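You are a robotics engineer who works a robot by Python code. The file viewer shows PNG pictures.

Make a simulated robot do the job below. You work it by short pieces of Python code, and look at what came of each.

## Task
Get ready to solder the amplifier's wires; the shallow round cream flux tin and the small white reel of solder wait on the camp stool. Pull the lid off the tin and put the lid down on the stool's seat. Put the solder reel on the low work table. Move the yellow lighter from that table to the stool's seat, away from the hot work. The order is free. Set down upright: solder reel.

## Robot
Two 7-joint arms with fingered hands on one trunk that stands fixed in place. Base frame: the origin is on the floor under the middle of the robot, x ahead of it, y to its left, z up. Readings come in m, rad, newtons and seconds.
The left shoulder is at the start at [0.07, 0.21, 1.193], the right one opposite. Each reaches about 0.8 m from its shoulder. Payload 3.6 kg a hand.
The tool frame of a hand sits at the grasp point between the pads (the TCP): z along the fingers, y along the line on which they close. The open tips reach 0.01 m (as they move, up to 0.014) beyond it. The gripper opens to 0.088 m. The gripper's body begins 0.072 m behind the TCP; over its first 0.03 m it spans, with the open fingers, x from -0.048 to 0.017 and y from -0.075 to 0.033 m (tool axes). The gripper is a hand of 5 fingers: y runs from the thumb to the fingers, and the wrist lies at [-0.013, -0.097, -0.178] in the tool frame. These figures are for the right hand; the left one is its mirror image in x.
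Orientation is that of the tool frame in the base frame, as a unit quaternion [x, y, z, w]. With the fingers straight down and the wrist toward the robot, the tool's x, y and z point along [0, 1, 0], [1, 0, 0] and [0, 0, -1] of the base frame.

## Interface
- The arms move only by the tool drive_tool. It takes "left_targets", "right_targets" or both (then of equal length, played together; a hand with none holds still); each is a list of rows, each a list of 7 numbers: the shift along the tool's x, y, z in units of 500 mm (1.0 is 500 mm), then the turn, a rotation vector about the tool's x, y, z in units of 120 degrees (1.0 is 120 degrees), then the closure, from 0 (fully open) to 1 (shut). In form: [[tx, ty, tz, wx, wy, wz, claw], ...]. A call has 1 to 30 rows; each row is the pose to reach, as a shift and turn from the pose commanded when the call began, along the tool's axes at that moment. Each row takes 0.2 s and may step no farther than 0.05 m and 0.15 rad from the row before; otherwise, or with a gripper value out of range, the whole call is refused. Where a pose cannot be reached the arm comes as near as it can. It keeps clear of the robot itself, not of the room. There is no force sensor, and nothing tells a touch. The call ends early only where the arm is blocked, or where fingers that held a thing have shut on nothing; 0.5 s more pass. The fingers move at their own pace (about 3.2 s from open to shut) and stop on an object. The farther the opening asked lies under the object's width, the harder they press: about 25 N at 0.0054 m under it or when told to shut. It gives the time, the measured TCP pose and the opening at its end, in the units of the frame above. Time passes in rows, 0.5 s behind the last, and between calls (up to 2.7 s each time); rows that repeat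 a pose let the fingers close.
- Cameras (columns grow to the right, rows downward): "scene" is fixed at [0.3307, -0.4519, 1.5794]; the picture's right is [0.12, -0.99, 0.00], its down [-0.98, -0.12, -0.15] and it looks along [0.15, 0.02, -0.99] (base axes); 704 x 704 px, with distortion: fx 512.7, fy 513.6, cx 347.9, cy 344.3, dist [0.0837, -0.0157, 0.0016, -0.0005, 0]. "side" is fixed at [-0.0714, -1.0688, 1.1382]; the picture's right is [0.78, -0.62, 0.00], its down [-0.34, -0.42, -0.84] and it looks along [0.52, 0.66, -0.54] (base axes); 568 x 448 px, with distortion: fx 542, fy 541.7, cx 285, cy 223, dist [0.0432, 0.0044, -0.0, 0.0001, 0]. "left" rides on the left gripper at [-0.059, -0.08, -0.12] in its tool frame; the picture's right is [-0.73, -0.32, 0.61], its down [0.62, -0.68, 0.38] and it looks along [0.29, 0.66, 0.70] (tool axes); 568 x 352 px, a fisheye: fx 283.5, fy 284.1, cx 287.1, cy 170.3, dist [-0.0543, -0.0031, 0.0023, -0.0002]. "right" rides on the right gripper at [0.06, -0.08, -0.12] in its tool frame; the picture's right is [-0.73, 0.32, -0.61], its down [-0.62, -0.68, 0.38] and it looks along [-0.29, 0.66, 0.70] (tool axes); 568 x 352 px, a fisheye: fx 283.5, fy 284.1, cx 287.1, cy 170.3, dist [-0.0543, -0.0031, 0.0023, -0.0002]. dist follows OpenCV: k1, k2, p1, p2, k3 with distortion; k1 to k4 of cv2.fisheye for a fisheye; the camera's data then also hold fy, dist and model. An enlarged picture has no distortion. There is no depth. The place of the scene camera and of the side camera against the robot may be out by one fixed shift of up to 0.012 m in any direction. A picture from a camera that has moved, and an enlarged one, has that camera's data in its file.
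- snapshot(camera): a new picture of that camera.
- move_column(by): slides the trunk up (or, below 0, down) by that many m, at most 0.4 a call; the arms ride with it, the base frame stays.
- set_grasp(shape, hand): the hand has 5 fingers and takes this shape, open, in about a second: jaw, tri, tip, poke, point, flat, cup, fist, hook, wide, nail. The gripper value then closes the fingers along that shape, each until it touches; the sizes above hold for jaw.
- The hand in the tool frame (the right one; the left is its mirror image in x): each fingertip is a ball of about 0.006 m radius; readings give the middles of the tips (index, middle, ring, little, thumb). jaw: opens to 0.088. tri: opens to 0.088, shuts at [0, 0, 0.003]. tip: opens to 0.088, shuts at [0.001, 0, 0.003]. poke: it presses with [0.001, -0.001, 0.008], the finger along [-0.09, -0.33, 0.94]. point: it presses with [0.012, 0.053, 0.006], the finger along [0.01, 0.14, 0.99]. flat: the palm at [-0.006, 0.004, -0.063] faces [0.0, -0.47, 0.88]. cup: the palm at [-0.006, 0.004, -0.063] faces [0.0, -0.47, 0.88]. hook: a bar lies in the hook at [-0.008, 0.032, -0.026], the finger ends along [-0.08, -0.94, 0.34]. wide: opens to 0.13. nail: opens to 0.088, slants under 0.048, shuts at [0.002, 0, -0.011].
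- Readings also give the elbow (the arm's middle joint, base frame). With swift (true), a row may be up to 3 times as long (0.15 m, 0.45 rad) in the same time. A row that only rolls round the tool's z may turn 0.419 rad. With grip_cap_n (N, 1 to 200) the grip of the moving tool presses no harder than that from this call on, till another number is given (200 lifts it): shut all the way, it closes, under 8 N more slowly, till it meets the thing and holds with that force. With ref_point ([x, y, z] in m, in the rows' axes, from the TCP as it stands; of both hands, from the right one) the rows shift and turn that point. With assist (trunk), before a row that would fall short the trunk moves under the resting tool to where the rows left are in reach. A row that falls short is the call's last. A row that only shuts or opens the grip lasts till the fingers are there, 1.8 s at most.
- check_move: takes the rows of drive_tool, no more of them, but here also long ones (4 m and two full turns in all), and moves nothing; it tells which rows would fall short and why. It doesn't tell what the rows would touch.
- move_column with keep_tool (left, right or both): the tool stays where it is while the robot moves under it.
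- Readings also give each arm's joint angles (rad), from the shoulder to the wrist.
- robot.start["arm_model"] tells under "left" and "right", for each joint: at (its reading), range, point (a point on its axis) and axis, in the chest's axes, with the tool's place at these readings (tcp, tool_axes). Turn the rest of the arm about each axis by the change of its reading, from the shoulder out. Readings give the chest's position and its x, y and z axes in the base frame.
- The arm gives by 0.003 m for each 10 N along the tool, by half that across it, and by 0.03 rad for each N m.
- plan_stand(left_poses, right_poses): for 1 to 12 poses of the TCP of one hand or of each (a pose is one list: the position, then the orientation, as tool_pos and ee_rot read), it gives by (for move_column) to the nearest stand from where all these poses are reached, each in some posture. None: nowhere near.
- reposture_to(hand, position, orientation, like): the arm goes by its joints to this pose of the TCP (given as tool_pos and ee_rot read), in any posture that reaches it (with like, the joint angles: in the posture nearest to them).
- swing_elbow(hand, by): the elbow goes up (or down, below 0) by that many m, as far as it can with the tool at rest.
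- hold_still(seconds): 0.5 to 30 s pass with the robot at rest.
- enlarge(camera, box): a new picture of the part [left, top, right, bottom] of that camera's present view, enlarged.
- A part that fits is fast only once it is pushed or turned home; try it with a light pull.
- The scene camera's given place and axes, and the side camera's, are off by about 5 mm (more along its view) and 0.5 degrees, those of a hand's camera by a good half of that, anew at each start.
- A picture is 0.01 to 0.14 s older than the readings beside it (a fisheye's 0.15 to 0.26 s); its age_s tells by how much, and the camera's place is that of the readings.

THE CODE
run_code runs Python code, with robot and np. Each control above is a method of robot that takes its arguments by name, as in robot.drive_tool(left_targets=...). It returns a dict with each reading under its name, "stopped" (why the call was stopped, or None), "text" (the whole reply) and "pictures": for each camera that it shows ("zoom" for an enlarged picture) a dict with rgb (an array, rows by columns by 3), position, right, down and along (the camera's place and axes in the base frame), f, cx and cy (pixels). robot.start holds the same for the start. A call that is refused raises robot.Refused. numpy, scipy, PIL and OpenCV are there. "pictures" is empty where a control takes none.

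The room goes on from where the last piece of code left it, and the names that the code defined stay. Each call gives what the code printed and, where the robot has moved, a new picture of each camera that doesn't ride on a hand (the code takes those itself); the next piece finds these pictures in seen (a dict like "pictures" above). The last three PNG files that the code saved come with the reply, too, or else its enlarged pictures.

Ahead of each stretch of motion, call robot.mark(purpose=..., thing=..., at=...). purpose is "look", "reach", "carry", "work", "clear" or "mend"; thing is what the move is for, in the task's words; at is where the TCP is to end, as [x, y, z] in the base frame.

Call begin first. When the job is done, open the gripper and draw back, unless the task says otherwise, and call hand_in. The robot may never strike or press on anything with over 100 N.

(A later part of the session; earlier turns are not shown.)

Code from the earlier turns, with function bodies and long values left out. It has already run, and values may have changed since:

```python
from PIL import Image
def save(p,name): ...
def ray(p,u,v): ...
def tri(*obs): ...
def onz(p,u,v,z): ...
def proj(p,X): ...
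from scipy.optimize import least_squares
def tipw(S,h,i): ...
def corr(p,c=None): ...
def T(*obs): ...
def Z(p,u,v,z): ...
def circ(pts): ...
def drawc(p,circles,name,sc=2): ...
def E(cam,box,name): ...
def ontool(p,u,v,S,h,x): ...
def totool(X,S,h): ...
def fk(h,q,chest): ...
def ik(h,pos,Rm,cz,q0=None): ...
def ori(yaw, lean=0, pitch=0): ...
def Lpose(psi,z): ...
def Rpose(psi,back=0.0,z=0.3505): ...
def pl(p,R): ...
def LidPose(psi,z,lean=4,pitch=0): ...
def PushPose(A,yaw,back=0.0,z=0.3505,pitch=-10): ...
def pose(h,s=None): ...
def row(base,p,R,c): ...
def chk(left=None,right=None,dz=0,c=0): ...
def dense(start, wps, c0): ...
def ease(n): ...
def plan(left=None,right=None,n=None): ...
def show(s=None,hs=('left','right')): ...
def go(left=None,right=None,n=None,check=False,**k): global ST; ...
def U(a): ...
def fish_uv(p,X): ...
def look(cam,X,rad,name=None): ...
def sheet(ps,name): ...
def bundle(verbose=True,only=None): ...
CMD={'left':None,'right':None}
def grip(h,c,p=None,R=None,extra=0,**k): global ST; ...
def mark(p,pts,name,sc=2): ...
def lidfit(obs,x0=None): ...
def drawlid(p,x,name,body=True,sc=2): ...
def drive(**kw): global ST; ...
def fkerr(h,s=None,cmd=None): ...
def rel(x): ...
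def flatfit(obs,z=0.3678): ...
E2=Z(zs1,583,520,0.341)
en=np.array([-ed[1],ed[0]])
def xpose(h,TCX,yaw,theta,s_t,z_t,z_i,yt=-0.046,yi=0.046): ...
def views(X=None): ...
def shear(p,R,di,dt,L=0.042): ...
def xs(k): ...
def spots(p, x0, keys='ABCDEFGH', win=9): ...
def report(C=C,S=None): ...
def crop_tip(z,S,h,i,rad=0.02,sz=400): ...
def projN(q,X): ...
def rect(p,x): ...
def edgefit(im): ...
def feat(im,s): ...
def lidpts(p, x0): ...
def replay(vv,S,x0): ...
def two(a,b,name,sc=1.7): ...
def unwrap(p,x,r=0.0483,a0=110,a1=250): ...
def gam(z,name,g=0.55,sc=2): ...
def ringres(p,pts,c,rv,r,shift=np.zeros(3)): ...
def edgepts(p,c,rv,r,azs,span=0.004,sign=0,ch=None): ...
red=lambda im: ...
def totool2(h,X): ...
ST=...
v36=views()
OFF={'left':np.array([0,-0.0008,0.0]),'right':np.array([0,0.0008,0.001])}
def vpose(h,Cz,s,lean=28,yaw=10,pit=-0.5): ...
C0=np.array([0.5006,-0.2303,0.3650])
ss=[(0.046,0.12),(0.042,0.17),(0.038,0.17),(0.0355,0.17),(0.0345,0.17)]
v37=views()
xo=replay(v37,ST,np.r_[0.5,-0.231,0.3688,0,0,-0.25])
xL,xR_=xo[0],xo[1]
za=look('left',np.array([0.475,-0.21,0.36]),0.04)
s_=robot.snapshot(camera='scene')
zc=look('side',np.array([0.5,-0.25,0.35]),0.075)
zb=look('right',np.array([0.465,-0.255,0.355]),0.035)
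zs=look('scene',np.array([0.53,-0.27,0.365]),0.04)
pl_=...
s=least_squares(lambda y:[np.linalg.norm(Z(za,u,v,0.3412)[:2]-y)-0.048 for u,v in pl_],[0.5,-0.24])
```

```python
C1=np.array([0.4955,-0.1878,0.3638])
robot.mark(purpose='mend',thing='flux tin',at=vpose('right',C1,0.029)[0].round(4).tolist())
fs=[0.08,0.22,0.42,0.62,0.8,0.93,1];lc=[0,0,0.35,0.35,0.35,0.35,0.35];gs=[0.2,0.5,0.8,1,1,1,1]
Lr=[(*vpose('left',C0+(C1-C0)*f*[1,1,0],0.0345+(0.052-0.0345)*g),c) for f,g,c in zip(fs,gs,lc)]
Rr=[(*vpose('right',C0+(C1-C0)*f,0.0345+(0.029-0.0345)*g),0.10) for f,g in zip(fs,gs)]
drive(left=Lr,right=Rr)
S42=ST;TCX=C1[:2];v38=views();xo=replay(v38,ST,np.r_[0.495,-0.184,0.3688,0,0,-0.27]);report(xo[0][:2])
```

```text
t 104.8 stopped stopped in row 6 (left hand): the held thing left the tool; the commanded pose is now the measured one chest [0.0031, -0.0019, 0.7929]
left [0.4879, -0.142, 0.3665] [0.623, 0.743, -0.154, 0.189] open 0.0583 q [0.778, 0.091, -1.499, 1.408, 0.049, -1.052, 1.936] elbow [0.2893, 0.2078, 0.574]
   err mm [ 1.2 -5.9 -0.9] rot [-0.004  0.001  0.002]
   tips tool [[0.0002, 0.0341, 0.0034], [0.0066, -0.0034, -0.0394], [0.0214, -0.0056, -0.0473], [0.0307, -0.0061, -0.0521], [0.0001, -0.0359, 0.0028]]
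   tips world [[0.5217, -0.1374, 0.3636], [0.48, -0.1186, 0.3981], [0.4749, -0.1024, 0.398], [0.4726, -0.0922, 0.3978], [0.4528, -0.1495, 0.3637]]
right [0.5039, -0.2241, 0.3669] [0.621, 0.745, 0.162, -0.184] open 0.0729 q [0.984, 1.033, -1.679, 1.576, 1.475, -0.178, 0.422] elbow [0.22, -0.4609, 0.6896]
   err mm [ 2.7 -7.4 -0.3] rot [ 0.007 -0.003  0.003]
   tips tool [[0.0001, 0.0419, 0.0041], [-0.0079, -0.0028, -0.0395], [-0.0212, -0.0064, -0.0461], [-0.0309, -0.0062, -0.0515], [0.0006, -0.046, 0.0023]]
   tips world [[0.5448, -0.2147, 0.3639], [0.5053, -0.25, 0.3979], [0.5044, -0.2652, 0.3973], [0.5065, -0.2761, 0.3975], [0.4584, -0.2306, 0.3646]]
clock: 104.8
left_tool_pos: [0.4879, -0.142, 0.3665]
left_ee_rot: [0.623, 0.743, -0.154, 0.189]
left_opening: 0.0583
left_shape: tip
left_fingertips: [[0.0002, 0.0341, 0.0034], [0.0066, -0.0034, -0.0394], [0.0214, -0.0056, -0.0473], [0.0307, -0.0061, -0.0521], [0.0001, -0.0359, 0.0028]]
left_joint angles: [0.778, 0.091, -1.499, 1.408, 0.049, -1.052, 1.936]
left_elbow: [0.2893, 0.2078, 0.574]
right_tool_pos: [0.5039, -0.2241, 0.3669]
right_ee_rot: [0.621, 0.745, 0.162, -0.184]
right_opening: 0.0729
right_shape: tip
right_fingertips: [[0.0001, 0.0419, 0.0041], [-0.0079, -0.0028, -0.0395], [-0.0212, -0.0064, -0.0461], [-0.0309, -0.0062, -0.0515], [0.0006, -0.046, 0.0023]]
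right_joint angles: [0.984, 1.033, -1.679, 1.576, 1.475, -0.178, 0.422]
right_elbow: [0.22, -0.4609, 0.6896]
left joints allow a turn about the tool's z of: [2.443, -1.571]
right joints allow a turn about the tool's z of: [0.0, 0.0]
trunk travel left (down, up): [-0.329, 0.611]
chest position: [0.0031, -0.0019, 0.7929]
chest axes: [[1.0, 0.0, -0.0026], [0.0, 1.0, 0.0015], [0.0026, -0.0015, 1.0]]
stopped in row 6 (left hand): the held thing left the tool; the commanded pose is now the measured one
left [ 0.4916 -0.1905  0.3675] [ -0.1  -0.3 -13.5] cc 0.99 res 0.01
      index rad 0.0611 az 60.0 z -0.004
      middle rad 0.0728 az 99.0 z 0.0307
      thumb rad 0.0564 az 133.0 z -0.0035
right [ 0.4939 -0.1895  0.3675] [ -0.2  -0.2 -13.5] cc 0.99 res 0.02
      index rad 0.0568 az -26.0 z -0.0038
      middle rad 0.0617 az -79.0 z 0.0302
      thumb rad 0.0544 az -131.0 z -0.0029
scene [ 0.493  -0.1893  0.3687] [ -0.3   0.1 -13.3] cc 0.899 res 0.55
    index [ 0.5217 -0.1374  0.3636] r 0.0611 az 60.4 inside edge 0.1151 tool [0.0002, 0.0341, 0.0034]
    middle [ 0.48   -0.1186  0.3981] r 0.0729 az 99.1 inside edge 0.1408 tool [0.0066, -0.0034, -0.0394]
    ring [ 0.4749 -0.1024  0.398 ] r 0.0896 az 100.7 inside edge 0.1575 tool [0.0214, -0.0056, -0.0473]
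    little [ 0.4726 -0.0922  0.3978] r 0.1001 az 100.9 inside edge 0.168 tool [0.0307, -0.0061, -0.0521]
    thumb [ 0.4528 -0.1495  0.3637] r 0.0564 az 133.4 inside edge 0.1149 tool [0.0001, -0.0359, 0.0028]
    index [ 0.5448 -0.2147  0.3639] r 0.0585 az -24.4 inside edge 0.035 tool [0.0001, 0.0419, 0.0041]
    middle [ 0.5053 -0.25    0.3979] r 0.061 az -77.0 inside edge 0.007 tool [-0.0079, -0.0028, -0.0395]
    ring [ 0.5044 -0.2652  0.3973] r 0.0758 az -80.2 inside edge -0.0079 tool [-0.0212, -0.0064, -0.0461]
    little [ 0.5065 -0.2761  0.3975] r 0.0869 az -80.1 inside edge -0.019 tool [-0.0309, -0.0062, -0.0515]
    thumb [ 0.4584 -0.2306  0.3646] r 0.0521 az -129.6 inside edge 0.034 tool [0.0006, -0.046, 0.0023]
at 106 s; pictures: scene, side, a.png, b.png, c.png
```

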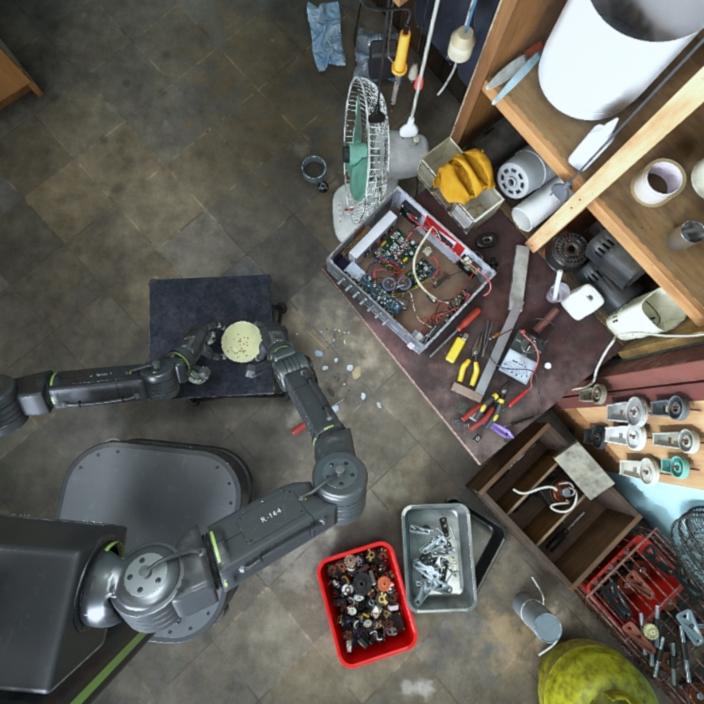

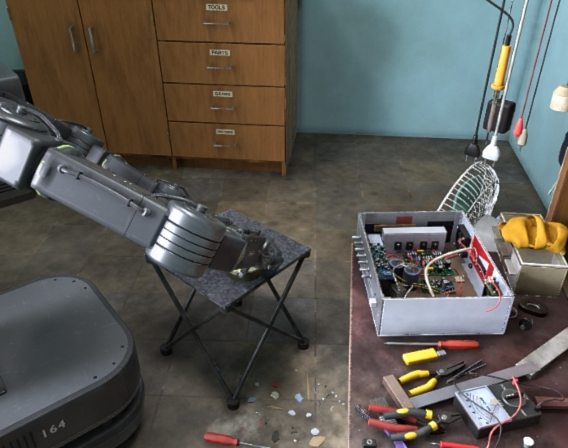

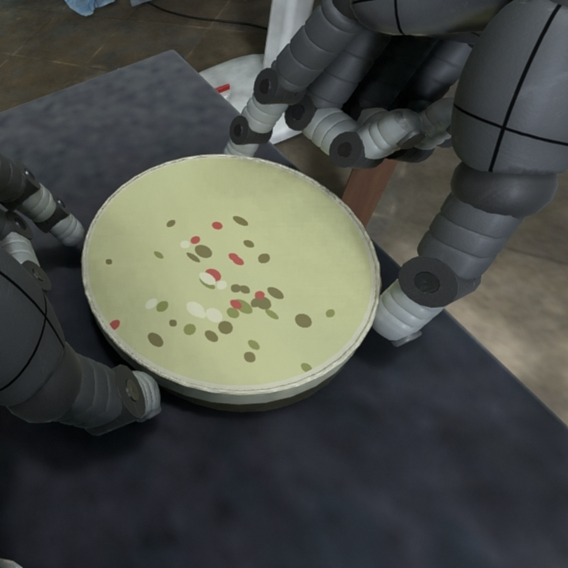

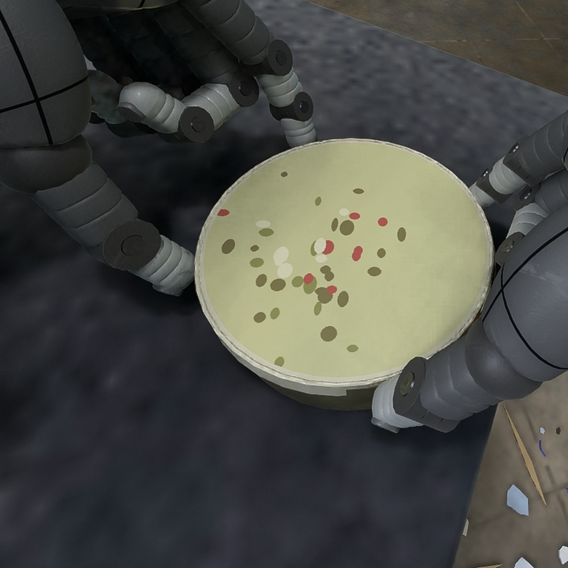

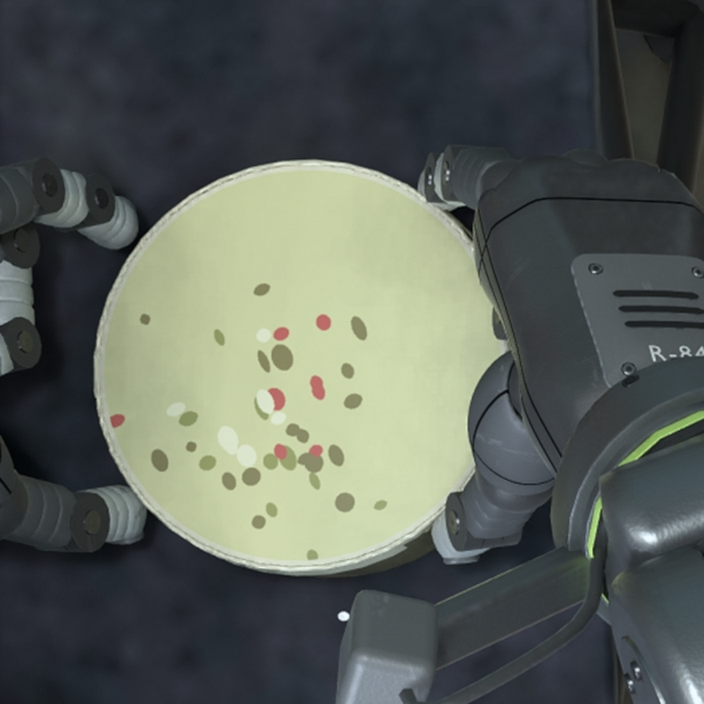

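```python
u_,v_=U(10),U(100)
pl0,Rl0=pose('left');pr0,Rr0=pose('right');CMD['left']=(pl0,Rl0);CMD['right']=(pr0,Rr0)
dl=-0.0033*u_-0.0075*v_;dr=-0.001*u_+0.0035*v_
robot.mark(purpose='work',thing='lid of the flux tin',at=(pr0+dr+[0,0,0.012]).round(4).tolist())
seq=[(0.45,0),(0.8,0),(1,0),(1,0.001),(1,0.004),(1,0.008),(1,0.012)]
drive(left=[(pl0+dl*f+[0,0,z],Rl0,0.35) for f,z in seq],right=[(pr0+dr*f+[0,0,z],Rr0,0.10) for f,z in seq],grip_cap_n=3)
S43=ST;v39=views();xo=replay(v39,ST,np.r_[0.493,-0.19,0.379,0,0,-0.24]);report(xo[0][:2])
zc=look('side',np.array([0.494,-0.19,0.36]),0.09,'c.png')
```

```text
t 107.8 stopped None chest [0.003, -0.0019, 0.7929]
left [0.485, -0.1493, 0.3782] [0.623, 0.744, -0.153, 0.189] open 0.0547 q [0.785, 0.072, -1.485, 1.428, 0.058, -1.093, 1.922] elbow [0.2904, 0.2011, 0.5755]
   err mm [-1.   0.7 -0.3] rot [ 0.002 -0.001  0.002]
   tips tool [[0.0007, 0.0337, 0.0031], [0.0074, -0.0031, -0.0414], [0.0211, -0.0065, -0.0484], [0.0313, -0.007, -0.0535], [0.0012, -0.0332, 0.0024]]
   tips world [[0.5183, -0.1441, 0.3754], [0.4771, -0.1243, 0.4112], [0.471, -0.1097, 0.4109], [0.4685, -0.0986, 0.4106], [0.4524, -0.1553, 0.3753]]
right [0.5015, -0.2203, 0.3796] [0.621, 0.745, 0.162, -0.184] open 0.0698 q [0.99, 1.056, -1.658, 1.625, 1.372, -0.208, 0.529] elbow [0.2127, -0.4634, 0.6937]
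   err mm [-0.8  0.5  0.7] rot [0. 0. 0.]
   tips tool [[0.0001, 0.0369, 0.0039], [-0.0079, -0.0028, -0.0395], [-0.0212, -0.0064, -0.0461], [-0.0309, -0.0062, -0.0515], [0.0032, -0.0439, 0.0022]]
   tips world [[0.5375, -0.2119, 0.3767], [0.5029, -0.2462, 0.4106], [0.502, -0.2614, 0.41], [0.5041, -0.2723, 0.4102], [0.4576, -0.2243, 0.3786]]
left [ 0.4908 -0.1881  0.3863] [  5.8   3.8 -15.3] cc 0.988 res 0.02
      index rad 0.0511 az 56.0 z -0.0142
      middle rad 0.0677 az 103.0 z 0.017
      thumb rad 0.049 az 140.0 z -0.0166
right [ 0.4912 -0.1865  0.3867] [  5.4   4.1 -15. ] cc 0.989 res 0.02
      index rad 0.0536 az -29.0 z -0.0047
      middle rad 0.0578 az -80.0 z 0.0305
      thumb rad 0.0508 az -131.0 z -0.0061
scene [ 0.4935 -0.1852  0.3793] [  2.3   0.5 -14.7] cc 0.911 res 1.01
left defl world mm [-1.   0.7 -0.3] tool [ 0.9 -0.8 -0.1] F on hand [-6.3  4.2 -2.4] rot world [ 0.002 -0.001  0.002] tool [-0.002  0.002 -0.001]
    index [ 0.5183 -0.1441  0.3754] r 0.0519 az 57.9 inside edge 0.109 tool [0.0007, 0.0337, 0.0031]
    middle [ 0.4771 -0.1243  0.4112] r 0.0653 az 102.1 inside edge 0.1356 tool [0.0074, -0.0031, -0.0414]
    ring [ 0.471  -0.1097  0.4109] r 0.0808 az 104.2 inside edge 0.151 tool [0.0211, -0.0065, -0.0484]
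    little [ 0.4685 -0.0986  0.4106] r 0.0922 az 104.0 inside edge 0.1624 tool [0.0313, -0.007, -0.0535]
    thumb [ 0.4524 -0.1553  0.3753] r 0.0505 az 139.5 inside edge 0.1093 tool [0.0012, -0.0332, 0.0024]
right defl world mm [-0.8  0.5  0.7] tool [ 0.9 -0.7 -0.3] F on hand [-5.5  4.   3.8] rot world [0. 0. 0.] tool [0. 0. 0.]
    index [ 0.5375 -0.2119  0.3767] r 0.0524 az -27.0 inside edge 0.039 tool [0.0001, 0.0369, 0.0039]
    middle [ 0.5029 -0.2462  0.4106] r 0.0593 az -78.2 inside edge 0.0111 tool [-0.0079, -0.0028, -0.0395]
    ring [ 0.502  -0.2614  0.41  ] r 0.0742 az -81.3 inside edge -0.0037 tool [-0.0212, -0.0064, -0.0461]
    little [ 0.5041 -0.2723  0.4102] r 0.0853 az -81.0 inside edge -0.0148 tool [-0.0309, -0.0062, -0.0515]
    thumb [ 0.4576 -0.2243  0.3786] r 0.0491 az -132.5 inside edge 0.0405 tool [0.0032, -0.0439, 0.0022]
at 115 s; pictures: scene, side, a.png, b.png, c.png
```

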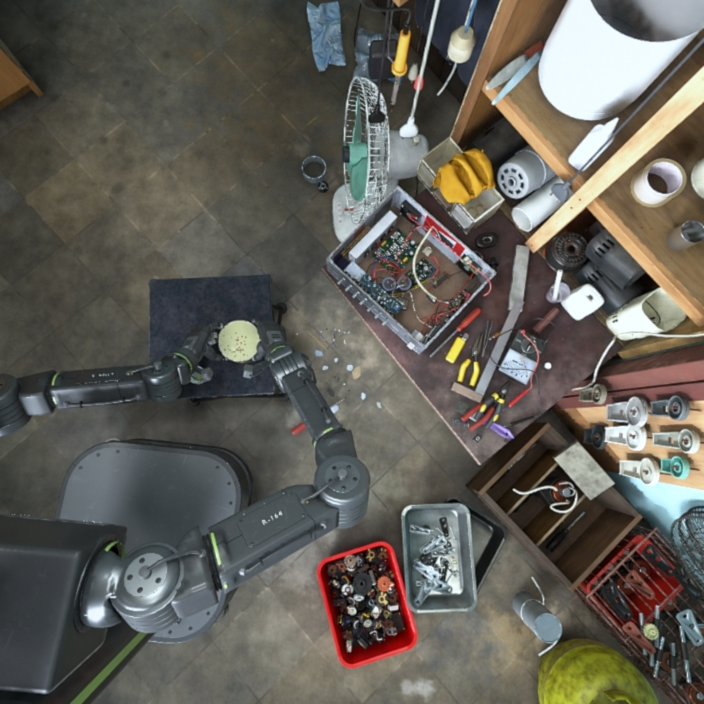

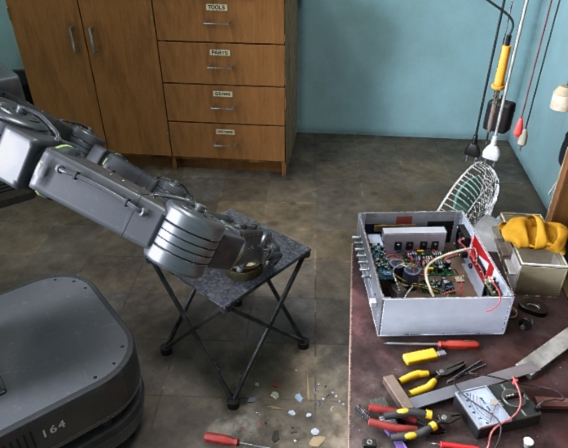

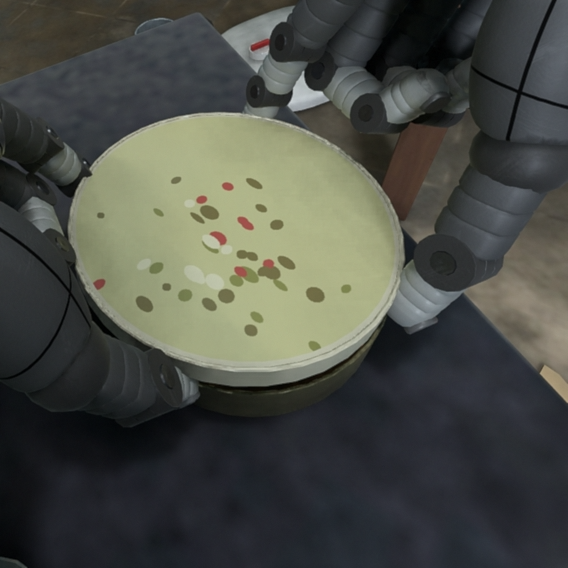

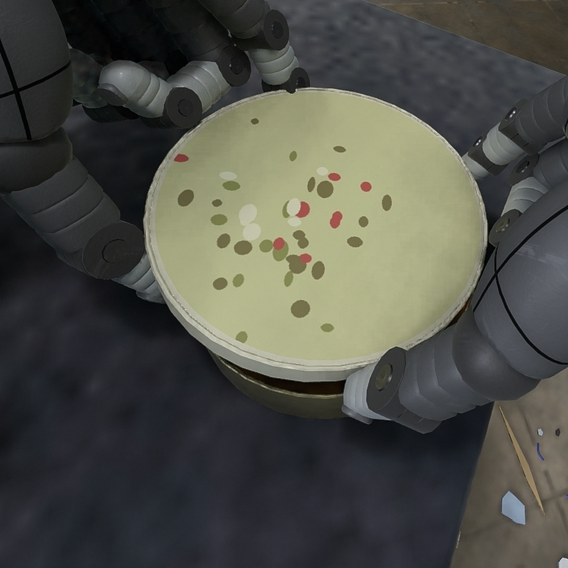

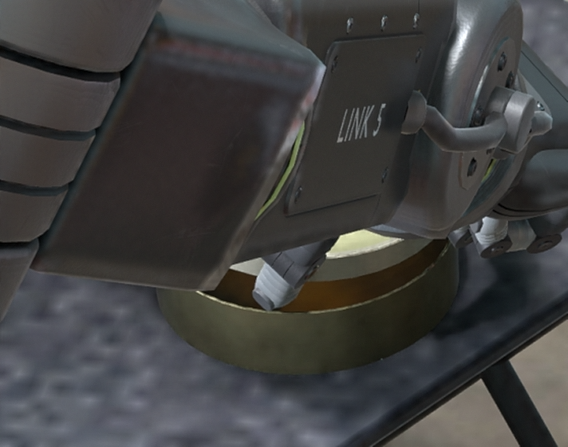

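```python
pz=look('right',np.array([0.492,-0.188,0.38]),0.075);xq=lidpts(pz,xo[1])[0];print('drift',((xq-xo[1])[:3]*1e3).round(1),np.degrees((xq-xo[1])[3:]).round(1))
if np.linalg.norm((xq-xo[1])[:3])<0.003:
    (pl0,Rl0),(pr0,Rr0)=CMD['left'],CMD['right']
    D=np.array([0.064,0.123,0])
    def path(p,R,c,dz): return [(p+D*0.12+[0.003,0,0.007],R,c,2),(p+D*0.6+[0.004,0,0.009],R,c,3),(p+D*0.93+[0,0,-0.006],R,c,3),(p+D+[0,0,dz],R,c,3)]
    robot.mark(purpose='carry',thing='lid of the flux tin',at=(pr0+D+[0,0,-0.026]).round(4).tolist())
    go(left=path(pl0,Rl0,0.35,-0.0255),right=path(pr0,Rr0,0.10,-0.026))
    S44=ST;TCX=np.array([0.555,-0.065]);v40=views();xo=replay(v40[:2],ST,np.r_[0.555,-0.065,0.36,0.1,0.07,-0.26]);report(xo[0][:2])
```

```text
drift [ 0.9 -0.5  0.2] [0.7 0.6 0.3]
t 121.5 stopped None chest [0.0021, -0.0018, 0.7923]
left [0.549, -0.0268, 0.3531] [0.623, 0.744, -0.153, 0.189] open 0.0596 q [0.82, 0.353, -1.45, 1.417, 0.175, -0.815, 1.817] elbow [0.2917, 0.2911, 0.594]
   err mm [-1.   0.2  0.1] rot [ 0.002 -0.001  0.002]
   tips tool [[0.0003, 0.0342, 0.004], [0.007, -0.0029, -0.0395], [0.0208, -0.0062, -0.0475], [0.031, -0.0069, -0.0522], [0.0004, -0.0344, 0.0026]]
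   tips world [[0.583, -0.0223, 0.3497], [0.5415, -0.003, 0.3846], [0.5354, 0.0121, 0.3851], [0.5327, 0.0231, 0.3845], [0.5153, -0.0338, 0.3503]]
right [0.5644, -0.0967, 0.3519] [0.62, 0.745, 0.162, -0.184] open 0.0708 q [0.922, 0.646, -1.508, 1.34, 1.021, -0.34, 0.841] elbow [0.2823, -0.3701, 0.6354]
   err mm [-1.9  1.1 -1. ] rot [ 0.    -0.     0.001]
   tips tool [[-0.0003, 0.0453, 0.0034], [-0.0079, -0.0028, -0.0395], [-0.0212, -0.0064, -0.0461], [-0.0309, -0.0062, -0.0515], [0.0036, -0.0429, 0.0018]]
   tips world [[0.6088, -0.0873, 0.3494], [0.5658, -0.1226, 0.3829], [0.5649, -0.1378, 0.3823], [0.5671, -0.1487, 0.3824], [0.5215, -0.1004, 0.3515]]
left [ 0.5566 -0.0636  0.36  ] [  9.1   8.7 -14. ] cc 0.985 res 0.06
      index rad 0.0481 az 55.0 z -0.0138
      middle rad 0.0662 az 105.0 z 0.0115
      thumb rad 0.0478 az 145.0 z -0.02
right [ 0.5564 -0.0623  0.3605] [  8.   8. -14.] cc 0.987 res 0.05
      index rad 0.0591 az -26.0 z -0.0007
      middle rad 0.0564 az -84.0 z 0.0324
      thumb rad 0.052 az -131.0 z -0.0072
left defl world mm [-1.   0.2  0.1] tool [ 0.2 -0.9 -0.2] F on hand [-6.3  0.7 -0.1] rot world [ 0.002 -0.001  0.002] tool [-0.002  0.002 -0.001]
    index [ 0.583  -0.0223  0.3497] r 0.049 az 57.4 inside edge 0.218 tool [0.0003, 0.0342, 0.004]
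    middle [ 0.5415 -0.003   0.3846] r 0.0625 az 104.0 inside edge 0.2442 tool [0.007, -0.0029, -0.0395]
    ring [0.5354 0.0121 0.3851] r 0.0786 az 105.6 inside edge 0.2601 tool [0.0208, -0.0062, -0.0475]
    little [0.5327 0.0231 0.3845] r 0.0899 az 105.4 inside edge 0.2713 tool [0.031, -0.0069, -0.0522]
    thumb [ 0.5153 -0.0338  0.3503] r 0.0509 az 144.2 inside edge 0.2183 tool [0.0004, -0.0344, 0.0026]
right defl world mm [-1.9  1.1 -1. ] tool [ 0.8 -1.7  1.5] F on hand [-12.3   5.1  -2.1] rot world [ 0.    -0.     0.001] tool [ 0.     0.    -0.001]
    index [ 0.6088 -0.0873  0.3494] r 0.0573 az -24.4 inside edge 0.1496 tool [-0.0003, 0.0453, 0.0034]
    middle [ 0.5658 -0.1226  0.3829] r 0.0597 az -81.1 inside edge 0.1221 tool [-0.0079, -0.0028, -0.0395]
    ring [ 0.5649 -0.1378  0.3823] r 0.0747 az -83.6 inside edge 0.1073 tool [-0.0212, -0.0064, -0.0461]
    little [ 0.5671 -0.1487  0.3824] r 0.0858 az -83.0 inside edge 0.0962 tool [-0.0309, -0.0062, -0.0515]
    thumb [ 0.5215 -0.1004  0.3515] r 0.0509 az -133.7 inside edge 0.1516 tool [0.0036, -0.0429, 0.0018]
at 126 s; pictures: scene, side, a.png, b.png, c.png
```

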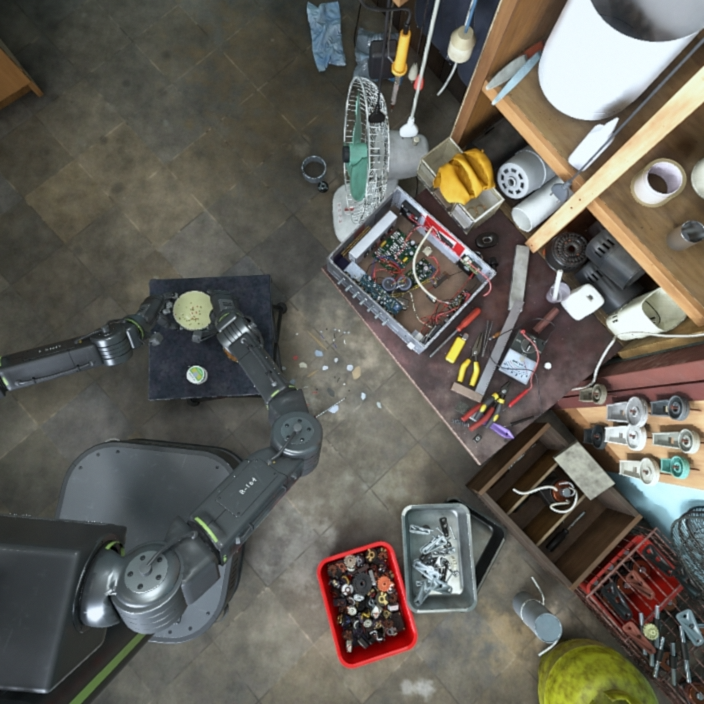

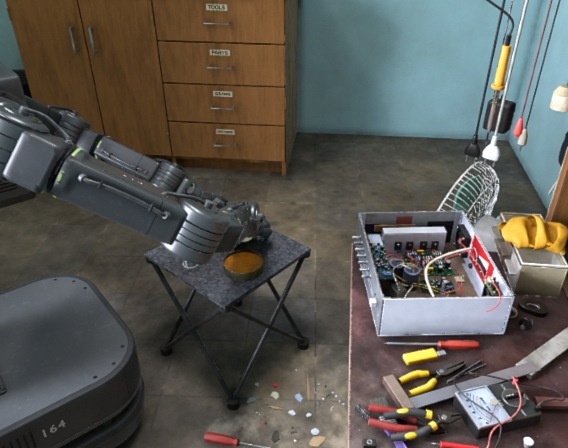

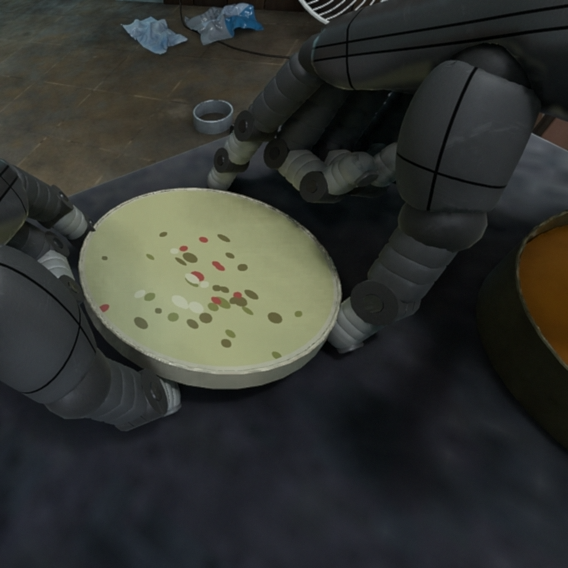

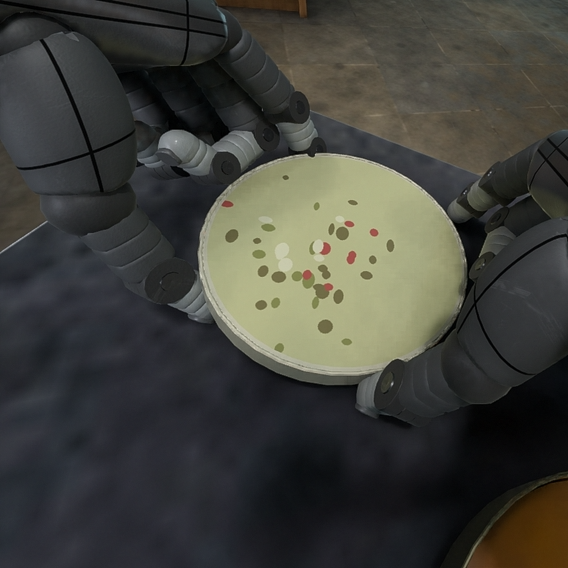

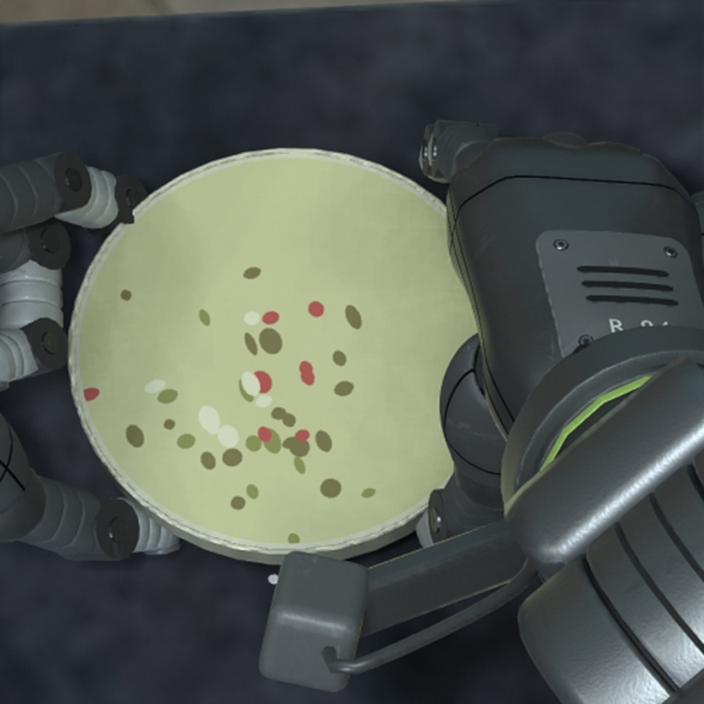

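```python
RC=np.array([0.403,-0.093,0.36])
zr_s=look('scene',RC,0.06,'a.png');zt_s=look('scene',np.array([0.48,-0.68,0.432]),0.14,'b.png');zt_d=look('side',np.array([0.49,-0.67,0.45]),0.16,'c.png')
for n_ in 'bc':
    im=Image.open(n_+'.png');im.resize((int(im.width*1.8),int(im.height*1.8)),Image.LANCZOS).save(n_+'.png')
```

```text
at 132 s; pictures: a.png, b.png, c.png
```

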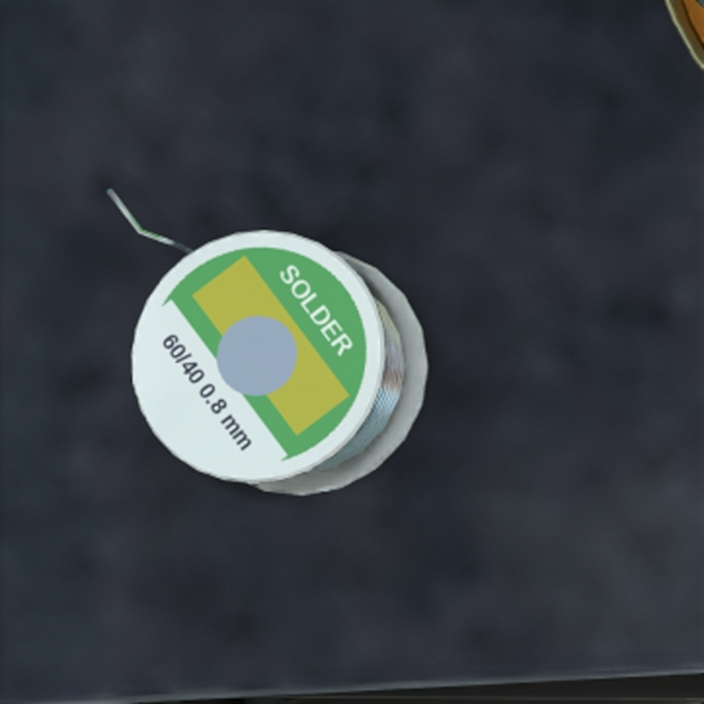

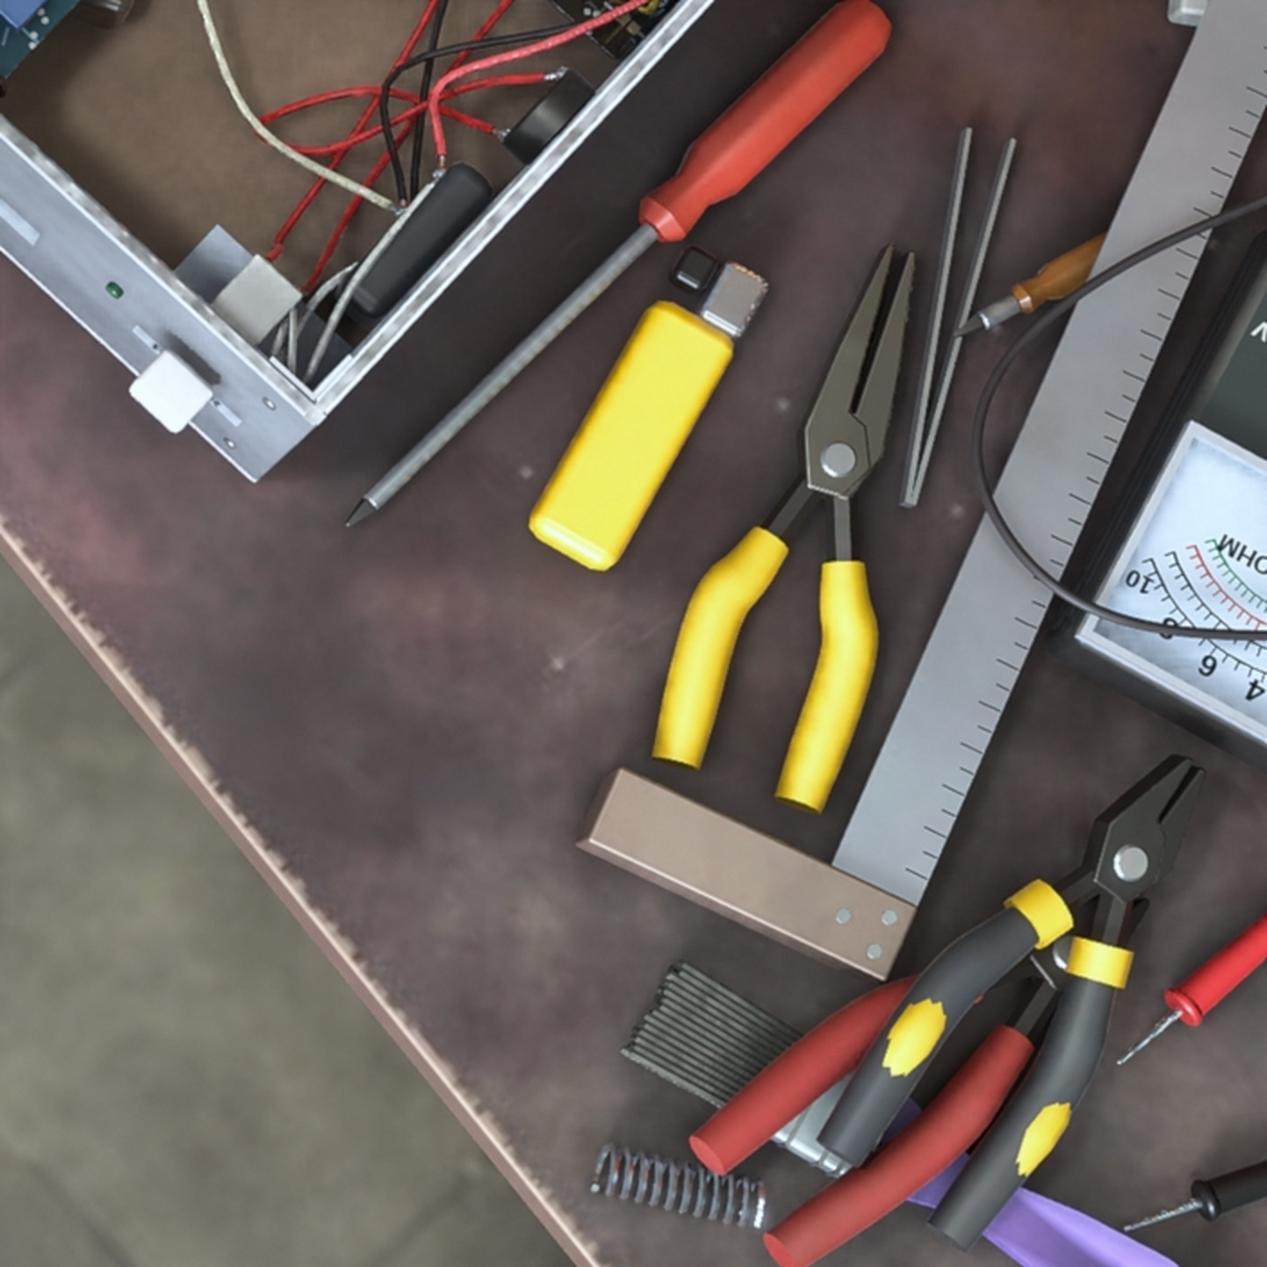

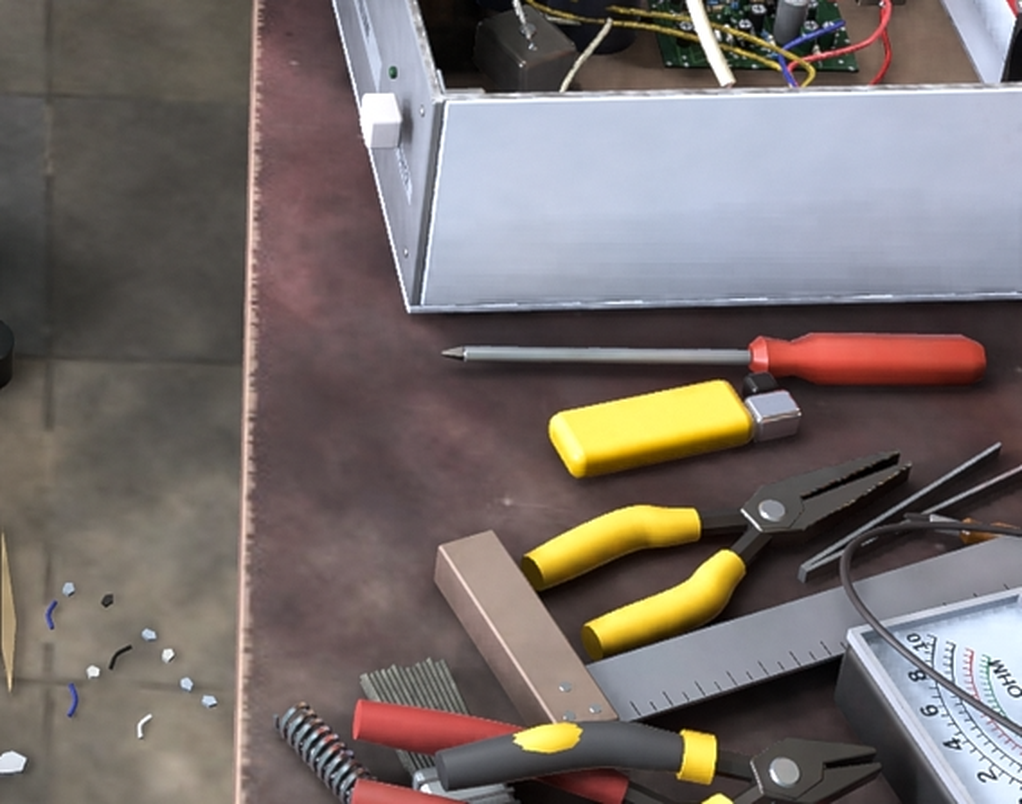

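```python
def s18(u,v): return (u+.5)/1.8-.5,(v+.5)/1.8-.5
zT=0.4315
for nm,a,b in [('sd tip',(347,525),(441,352)),('amp corner bottom',(255,481),(409,313)),('amp corner top',(316,424),(436,101)),('pliers pivot',(838,459),(771,509)),('square corner',(620,769),(492,531)),('square corner2',(586,842),(439,547)),('speck',(559,663),(507,501)),('lighter head',(768,285),(801,413)),('lighter head2',(738,336),(757,421)),('knob',(175,432),(370,123))]:
    X=T((zt_s,*s18(*a)),(zt_d,*s18(*b)));print(nm,X)
e1,e2=Z(zt_s,*s18(0,522),zT),Z(zt_s,*s18(593,1262),zT);print('edge',e1,e2)
ne=np.array([-(e2-e1)[1],(e2-e1)[0],0]);ne/=np.linalg.norm(ne)
for px in [(430,690),(440,710),(420,700)]:
    X=Z(zt_s,*s18(*px),zT);print(px,X.round(4),((X-e1)@ne).round(4))
print('lighter',[Z(zt_s,*s18(*p),0.438).round(4)[:2] for p in [(526,530),(604,574),(736,343),(657,298)]])
print('reel top',circ([Z(zr_s,u,v,0.3685) for u,v in [(132,356),(258,230),(383,356),(258,482),(169,267),(169,445)]]),'bottom',circ([Z(zr_s,u,v,0.343) for u,v in [(428,368),(302,494),(391,457),(391,279)]]))
RL_=CMD['left'][1]
for yaw in (-20,-35,-50):
    print(yaw,chk(left=[(np.array([0.5,0.13,0.47]),RL_)]*6,right=[(np.array([0.55,-0.11,0.43]),CMD['right'][1]),(np.array([0.403,-0.093,0.43]),ori(yaw)),(np.array([0.403,-0.093,0.362]),ori(yaw)),(np.array([0.40,-0.3,0.5]),ori(yaw)),(np.array([0.42,-0.62,0.5]),ori(yaw-10)),(np.array([0.458,-0.65,0.452]),ori(yaw-10))]).split('\n')[:-2])
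```

```text
sd tip (array([ 0.4964, -0.6256,  0.438 ]), [0.0001, 0.0001])
amp corner bottom (array([ 0.5042, -0.6053,  0.4341]), [0.0001, 0.0001])
amp corner top (array([ 0.5042, -0.6051,  0.5208]), [0.0001, 0.0001])
pliers pivot (array([ 0.5232, -0.7297,  0.4409]), [0.0002, 0.0002])
square corner (array([ 0.4501, -0.6878,  0.4454]), [0.0, 0.0])
square corner2 (array([ 0.4339, -0.6822,  0.4451]), [0.0003, 0.0003])
speck (array([ 0.4728, -0.6753,  0.4314]), [0.0002, 0.0002])
lighter head (array([ 0.5597, -0.7114,  0.4413]), [0.0001, 0.0001])
lighter head2 (array([ 0.5473, -0.7056,  0.4412]), [0.0004, 0.0004])
knob (array([ 0.5037, -0.5804,  0.4953]), [0.0008, 0.0008])
edge [ 0.489  -0.5514  0.4315] [ 0.3458 -0.6942  0.4315]
(430, 690) [ 0.4637 -0.6481  0.4315] 0.0506
(440, 710) [ 0.4596 -0.6506  0.4315] 0.0495
(420, 700) [ 0.4613 -0.6461  0.4315] 0.0475
lighter [array([ 0.5001, -0.6644]), array([ 0.4926, -0.6821]), array([ 0.5467, -0.7063]), array([ 0.5545, -0.6883])]
reel top (array([ 0.403 , -0.0933]), np.float64(0.0203)) bottom (array([ 0.4028, -0.0939]), np.float64(0.0203))
-20 ['every row is in reach']
-35 ['every row is in reach']
-50 ['every row is in reach']
at 135 s; pictures: scene, side
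```

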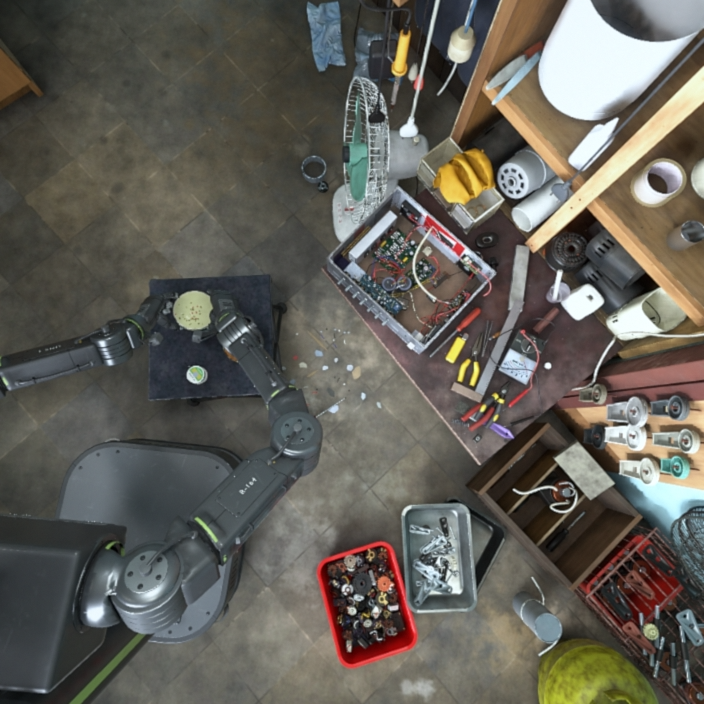

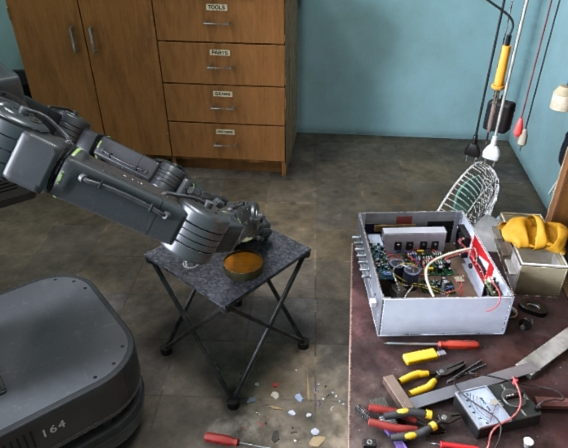

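```python
(pl0,Rl0),(pr0,Rr0)=CMD['left'],CMD['right']
robot.mark(purpose='clear',thing='lid of the flux tin',at=(pr0-0.012*v_+[0,0,0.02]).round(4).tolist())
sq=[(0.002,0.0,0),(0.004,0.001,0),(0.007,0.003,0),(0.011,0.006,0),(0.018,0.01,0.005),(0.03,0.012,0.02)]
drive(left=[(pl0+a*v_+[0,0,z],Rl0,0) for a,b,z in sq],right=[(pr0-b*v_+[0,0,z],Rr0,0) for a,b,z in sq])
if not ST['stopped']:
    RCg=np.array([0.4029,-0.0935,0.361]);RRl=ori(-35)
    robot.mark(purpose='reach',thing='solder reel',at=RCg.tolist())
    go(left=[(np.array([0.52,0.09,0.43]),Rl0,0,3),(np.array([0.46,0.17,0.50]),Rl0,0,3)],right=[(np.array([0.53,-0.11,0.42]),ori(0,20),0,2),(np.array([0.44,-0.10,0.432]),ori(-25,6),0,3),(RCg+[0,0,0.055],RRl,0,2)])
S45=ST;za=look('right',RC,0.07,'a.png');zb=look('side',RC,0.1,'b.png');zc=look('scene',np.array([0.5,-0.11,0.35]),0.18,'c.png')
```

```text
t 137.4 stopped None chest [0.002, -0.0017, 0.7926]
left [0.544, 0.0016, 0.373] [0.623, 0.744, -0.153, 0.189] open 0.0831 q [0.831, 0.461, -1.433, 1.553, 0.211, -0.846, 1.794] elbow [0.2852, 0.3214, 0.6026]
   err mm [-0.7 -1.   0. ] rot [ 0.002 -0.001  0.002]
   tips tool [[0.0004, 0.0499, 0.0018], [0.007, -0.0029, -0.0395], [0.0208, -0.0062, -0.0475], [0.031, -0.0069, -0.0522], [0.0001, -0.05, 0.0003]]
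   tips world [[0.5932, 0.01, 0.3716], [0.5365, 0.0254, 0.4045], [0.5304, 0.0405, 0.405], [0.5277, 0.0515, 0.4044], [0.4948, -0.0073, 0.3723]]
right [0.5675, -0.1071, 0.3738] [0.621, 0.744, 0.163, -0.184] open 0.0818 q [0.974, 0.698, -1.532, 1.4, 1.058, -0.361, 0.846] elbow [0.2791, -0.3868, 0.6507]
   err mm [-0.9  2.5  0.9] rot [ 0.002 -0.001 -0.002]
   tips tool [[0.0, 0.0491, 0.002], [-0.0079, -0.0028, -0.0395], [-0.0212, -0.0064, -0.0461], [-0.0309, -0.0062, -0.0515], [0.0004, -0.0497, 0.0013]]
   tips world [[0.6157, -0.0976, 0.3727], [0.5688, -0.133, 0.4047], [0.5679, -0.1483, 0.4041], [0.57, -0.1592, 0.4043], [0.5184, -0.1149, 0.3722]]
t 140.9 stopped None chest [0.003, 0.0003, 0.7878]
left [0.4579, 0.1703, 0.5005] [0.623, 0.743, -0.153, 0.19] open 0.0831 q [0.946, 1.197, -1.386, 2.265, 0.483, -0.862, 1.721] elbow [0.1865, 0.486, 0.7128]
   err mm [-2.1  0.3  0.5] rot [ 0.    -0.003  0.001]
   tips tool [[0.0004, 0.0499, 0.0018], [0.007, -0.0029, -0.0395], [0.0208, -0.0062, -0.0475], [0.031, -0.0069, -0.0522], [0.0001, -0.05, 0.0003]]
   tips world [[0.5071, 0.1786, 0.4992], [0.4504, 0.1942, 0.532], [0.4443, 0.2093, 0.5324], [0.4416, 0.2202, 0.5318], [0.4087, 0.1614, 0.4997]]
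right [0.4022, -0.0917, 0.4169] [0.887, 0.461, 0.0, 0.0] open 0.0818 q [1.679, 0.185, -2.396, 2.086, 0.892, -1.415, 2.754] elbow [0.3747, -0.2454, 0.7983]
   err mm [-0.7  1.8  0.9] rot [ 0.     0.    -0.001]
   tips tool [[0.0, 0.0491, 0.002], [-0.0079, -0.0028, -0.0395], [-0.0212, -0.0064, -0.0461], [-0.0309, -0.0062, -0.0515], [0.0004, -0.0497, 0.0013]]
   tips world [[0.4424, -0.1199, 0.4149], [0.3954, -0.0966, 0.4564], [0.3848, -0.1054, 0.463], [0.3794, -0.1134, 0.4684], [0.3618, -0.0628, 0.4156]]
at 141 s; pictures: scene, side, a.png, b.png, c.png
```

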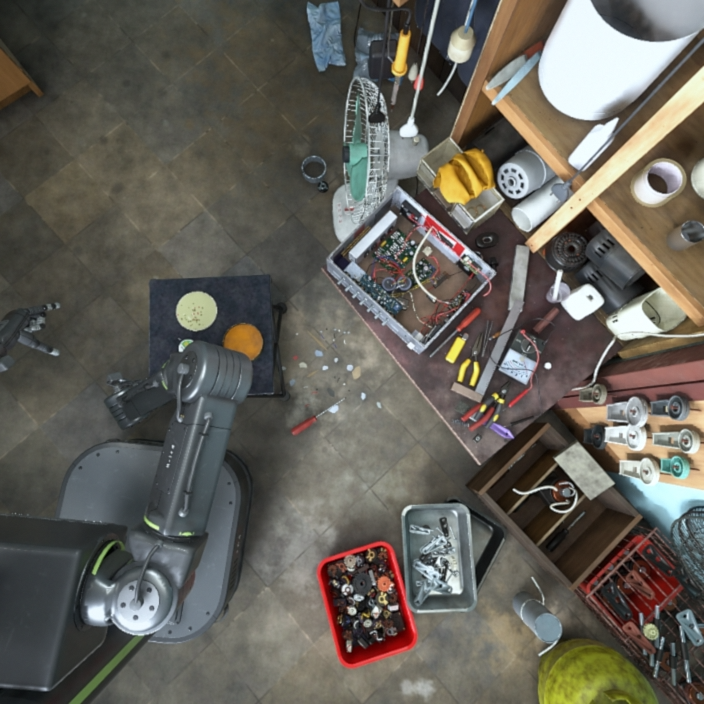

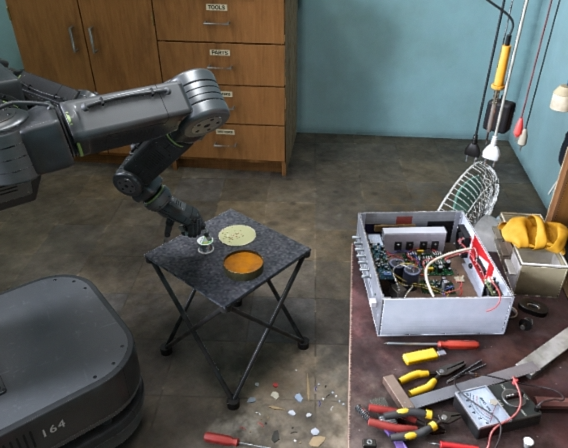

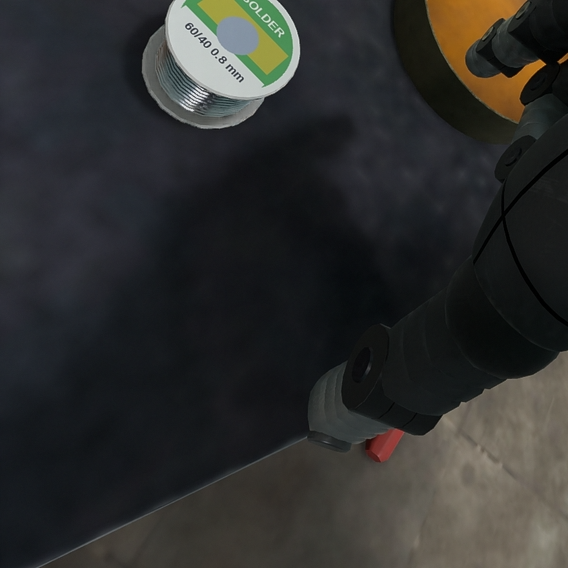

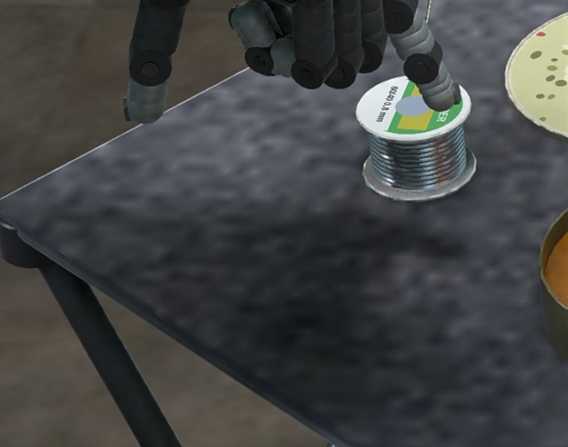

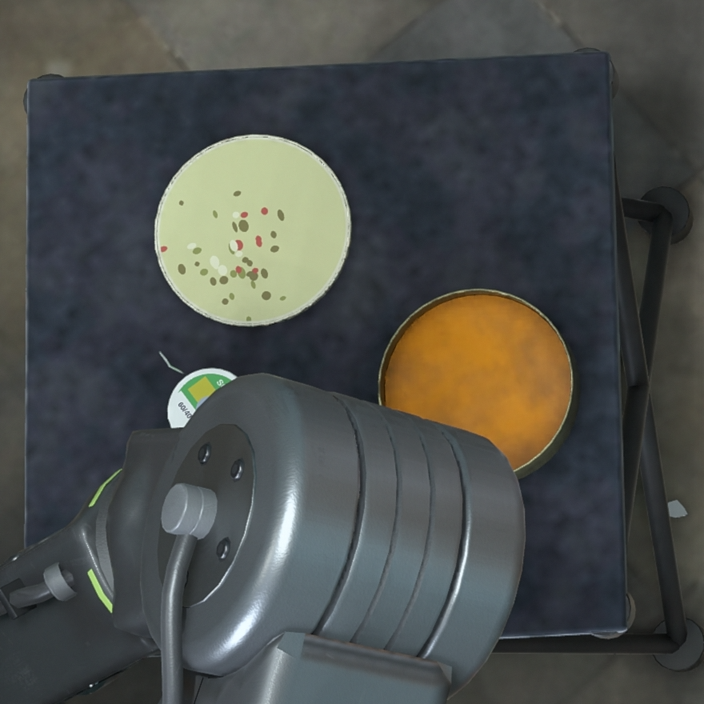

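```python
X=T((za,237,36),(zb,412,107),(zc,199,399));print(X)
RC=np.r_[X[0][:2],0.36]
za=look('right',RC+[0,0,0.01],0.06,'a.png');zb=look('side',RC+[0,0,0.01],0.07,'b.png');zc2=look('scene',RC,0.06,'c.png')
print('tin',circ([Z(zc,u,v,0.367) for u,v in [(378,385),(476,289),(574,385),(545,455),(407,317),(545,317)]]),'lid',circ([Z(zc,u,v,0.3508) for u,v in [(155,230),(252,134),(349,230),(252,326)]]))
print('seat corners',[Z(zc,u,v,0.3418).round(4) for u,v in [(28,80),(608,54),(627,632)]])
```

```text
(array([ 0.4643, -0.0609,  0.3666]), [0.0037, 0.001, 0.0044])
tin (array([ 0.4901, -0.1908]), np.float64(0.0483)) lid (array([ 0.5574, -0.0645]), np.float64(0.0488))
seat corners [array([0.6219, 0.0639, 0.3418]), array([ 0.6715, -0.2266,  0.3418]), array([ 0.3811, -0.2779,  0.3418])]
at 141 s; pictures: a.png, b.png, c.png
```

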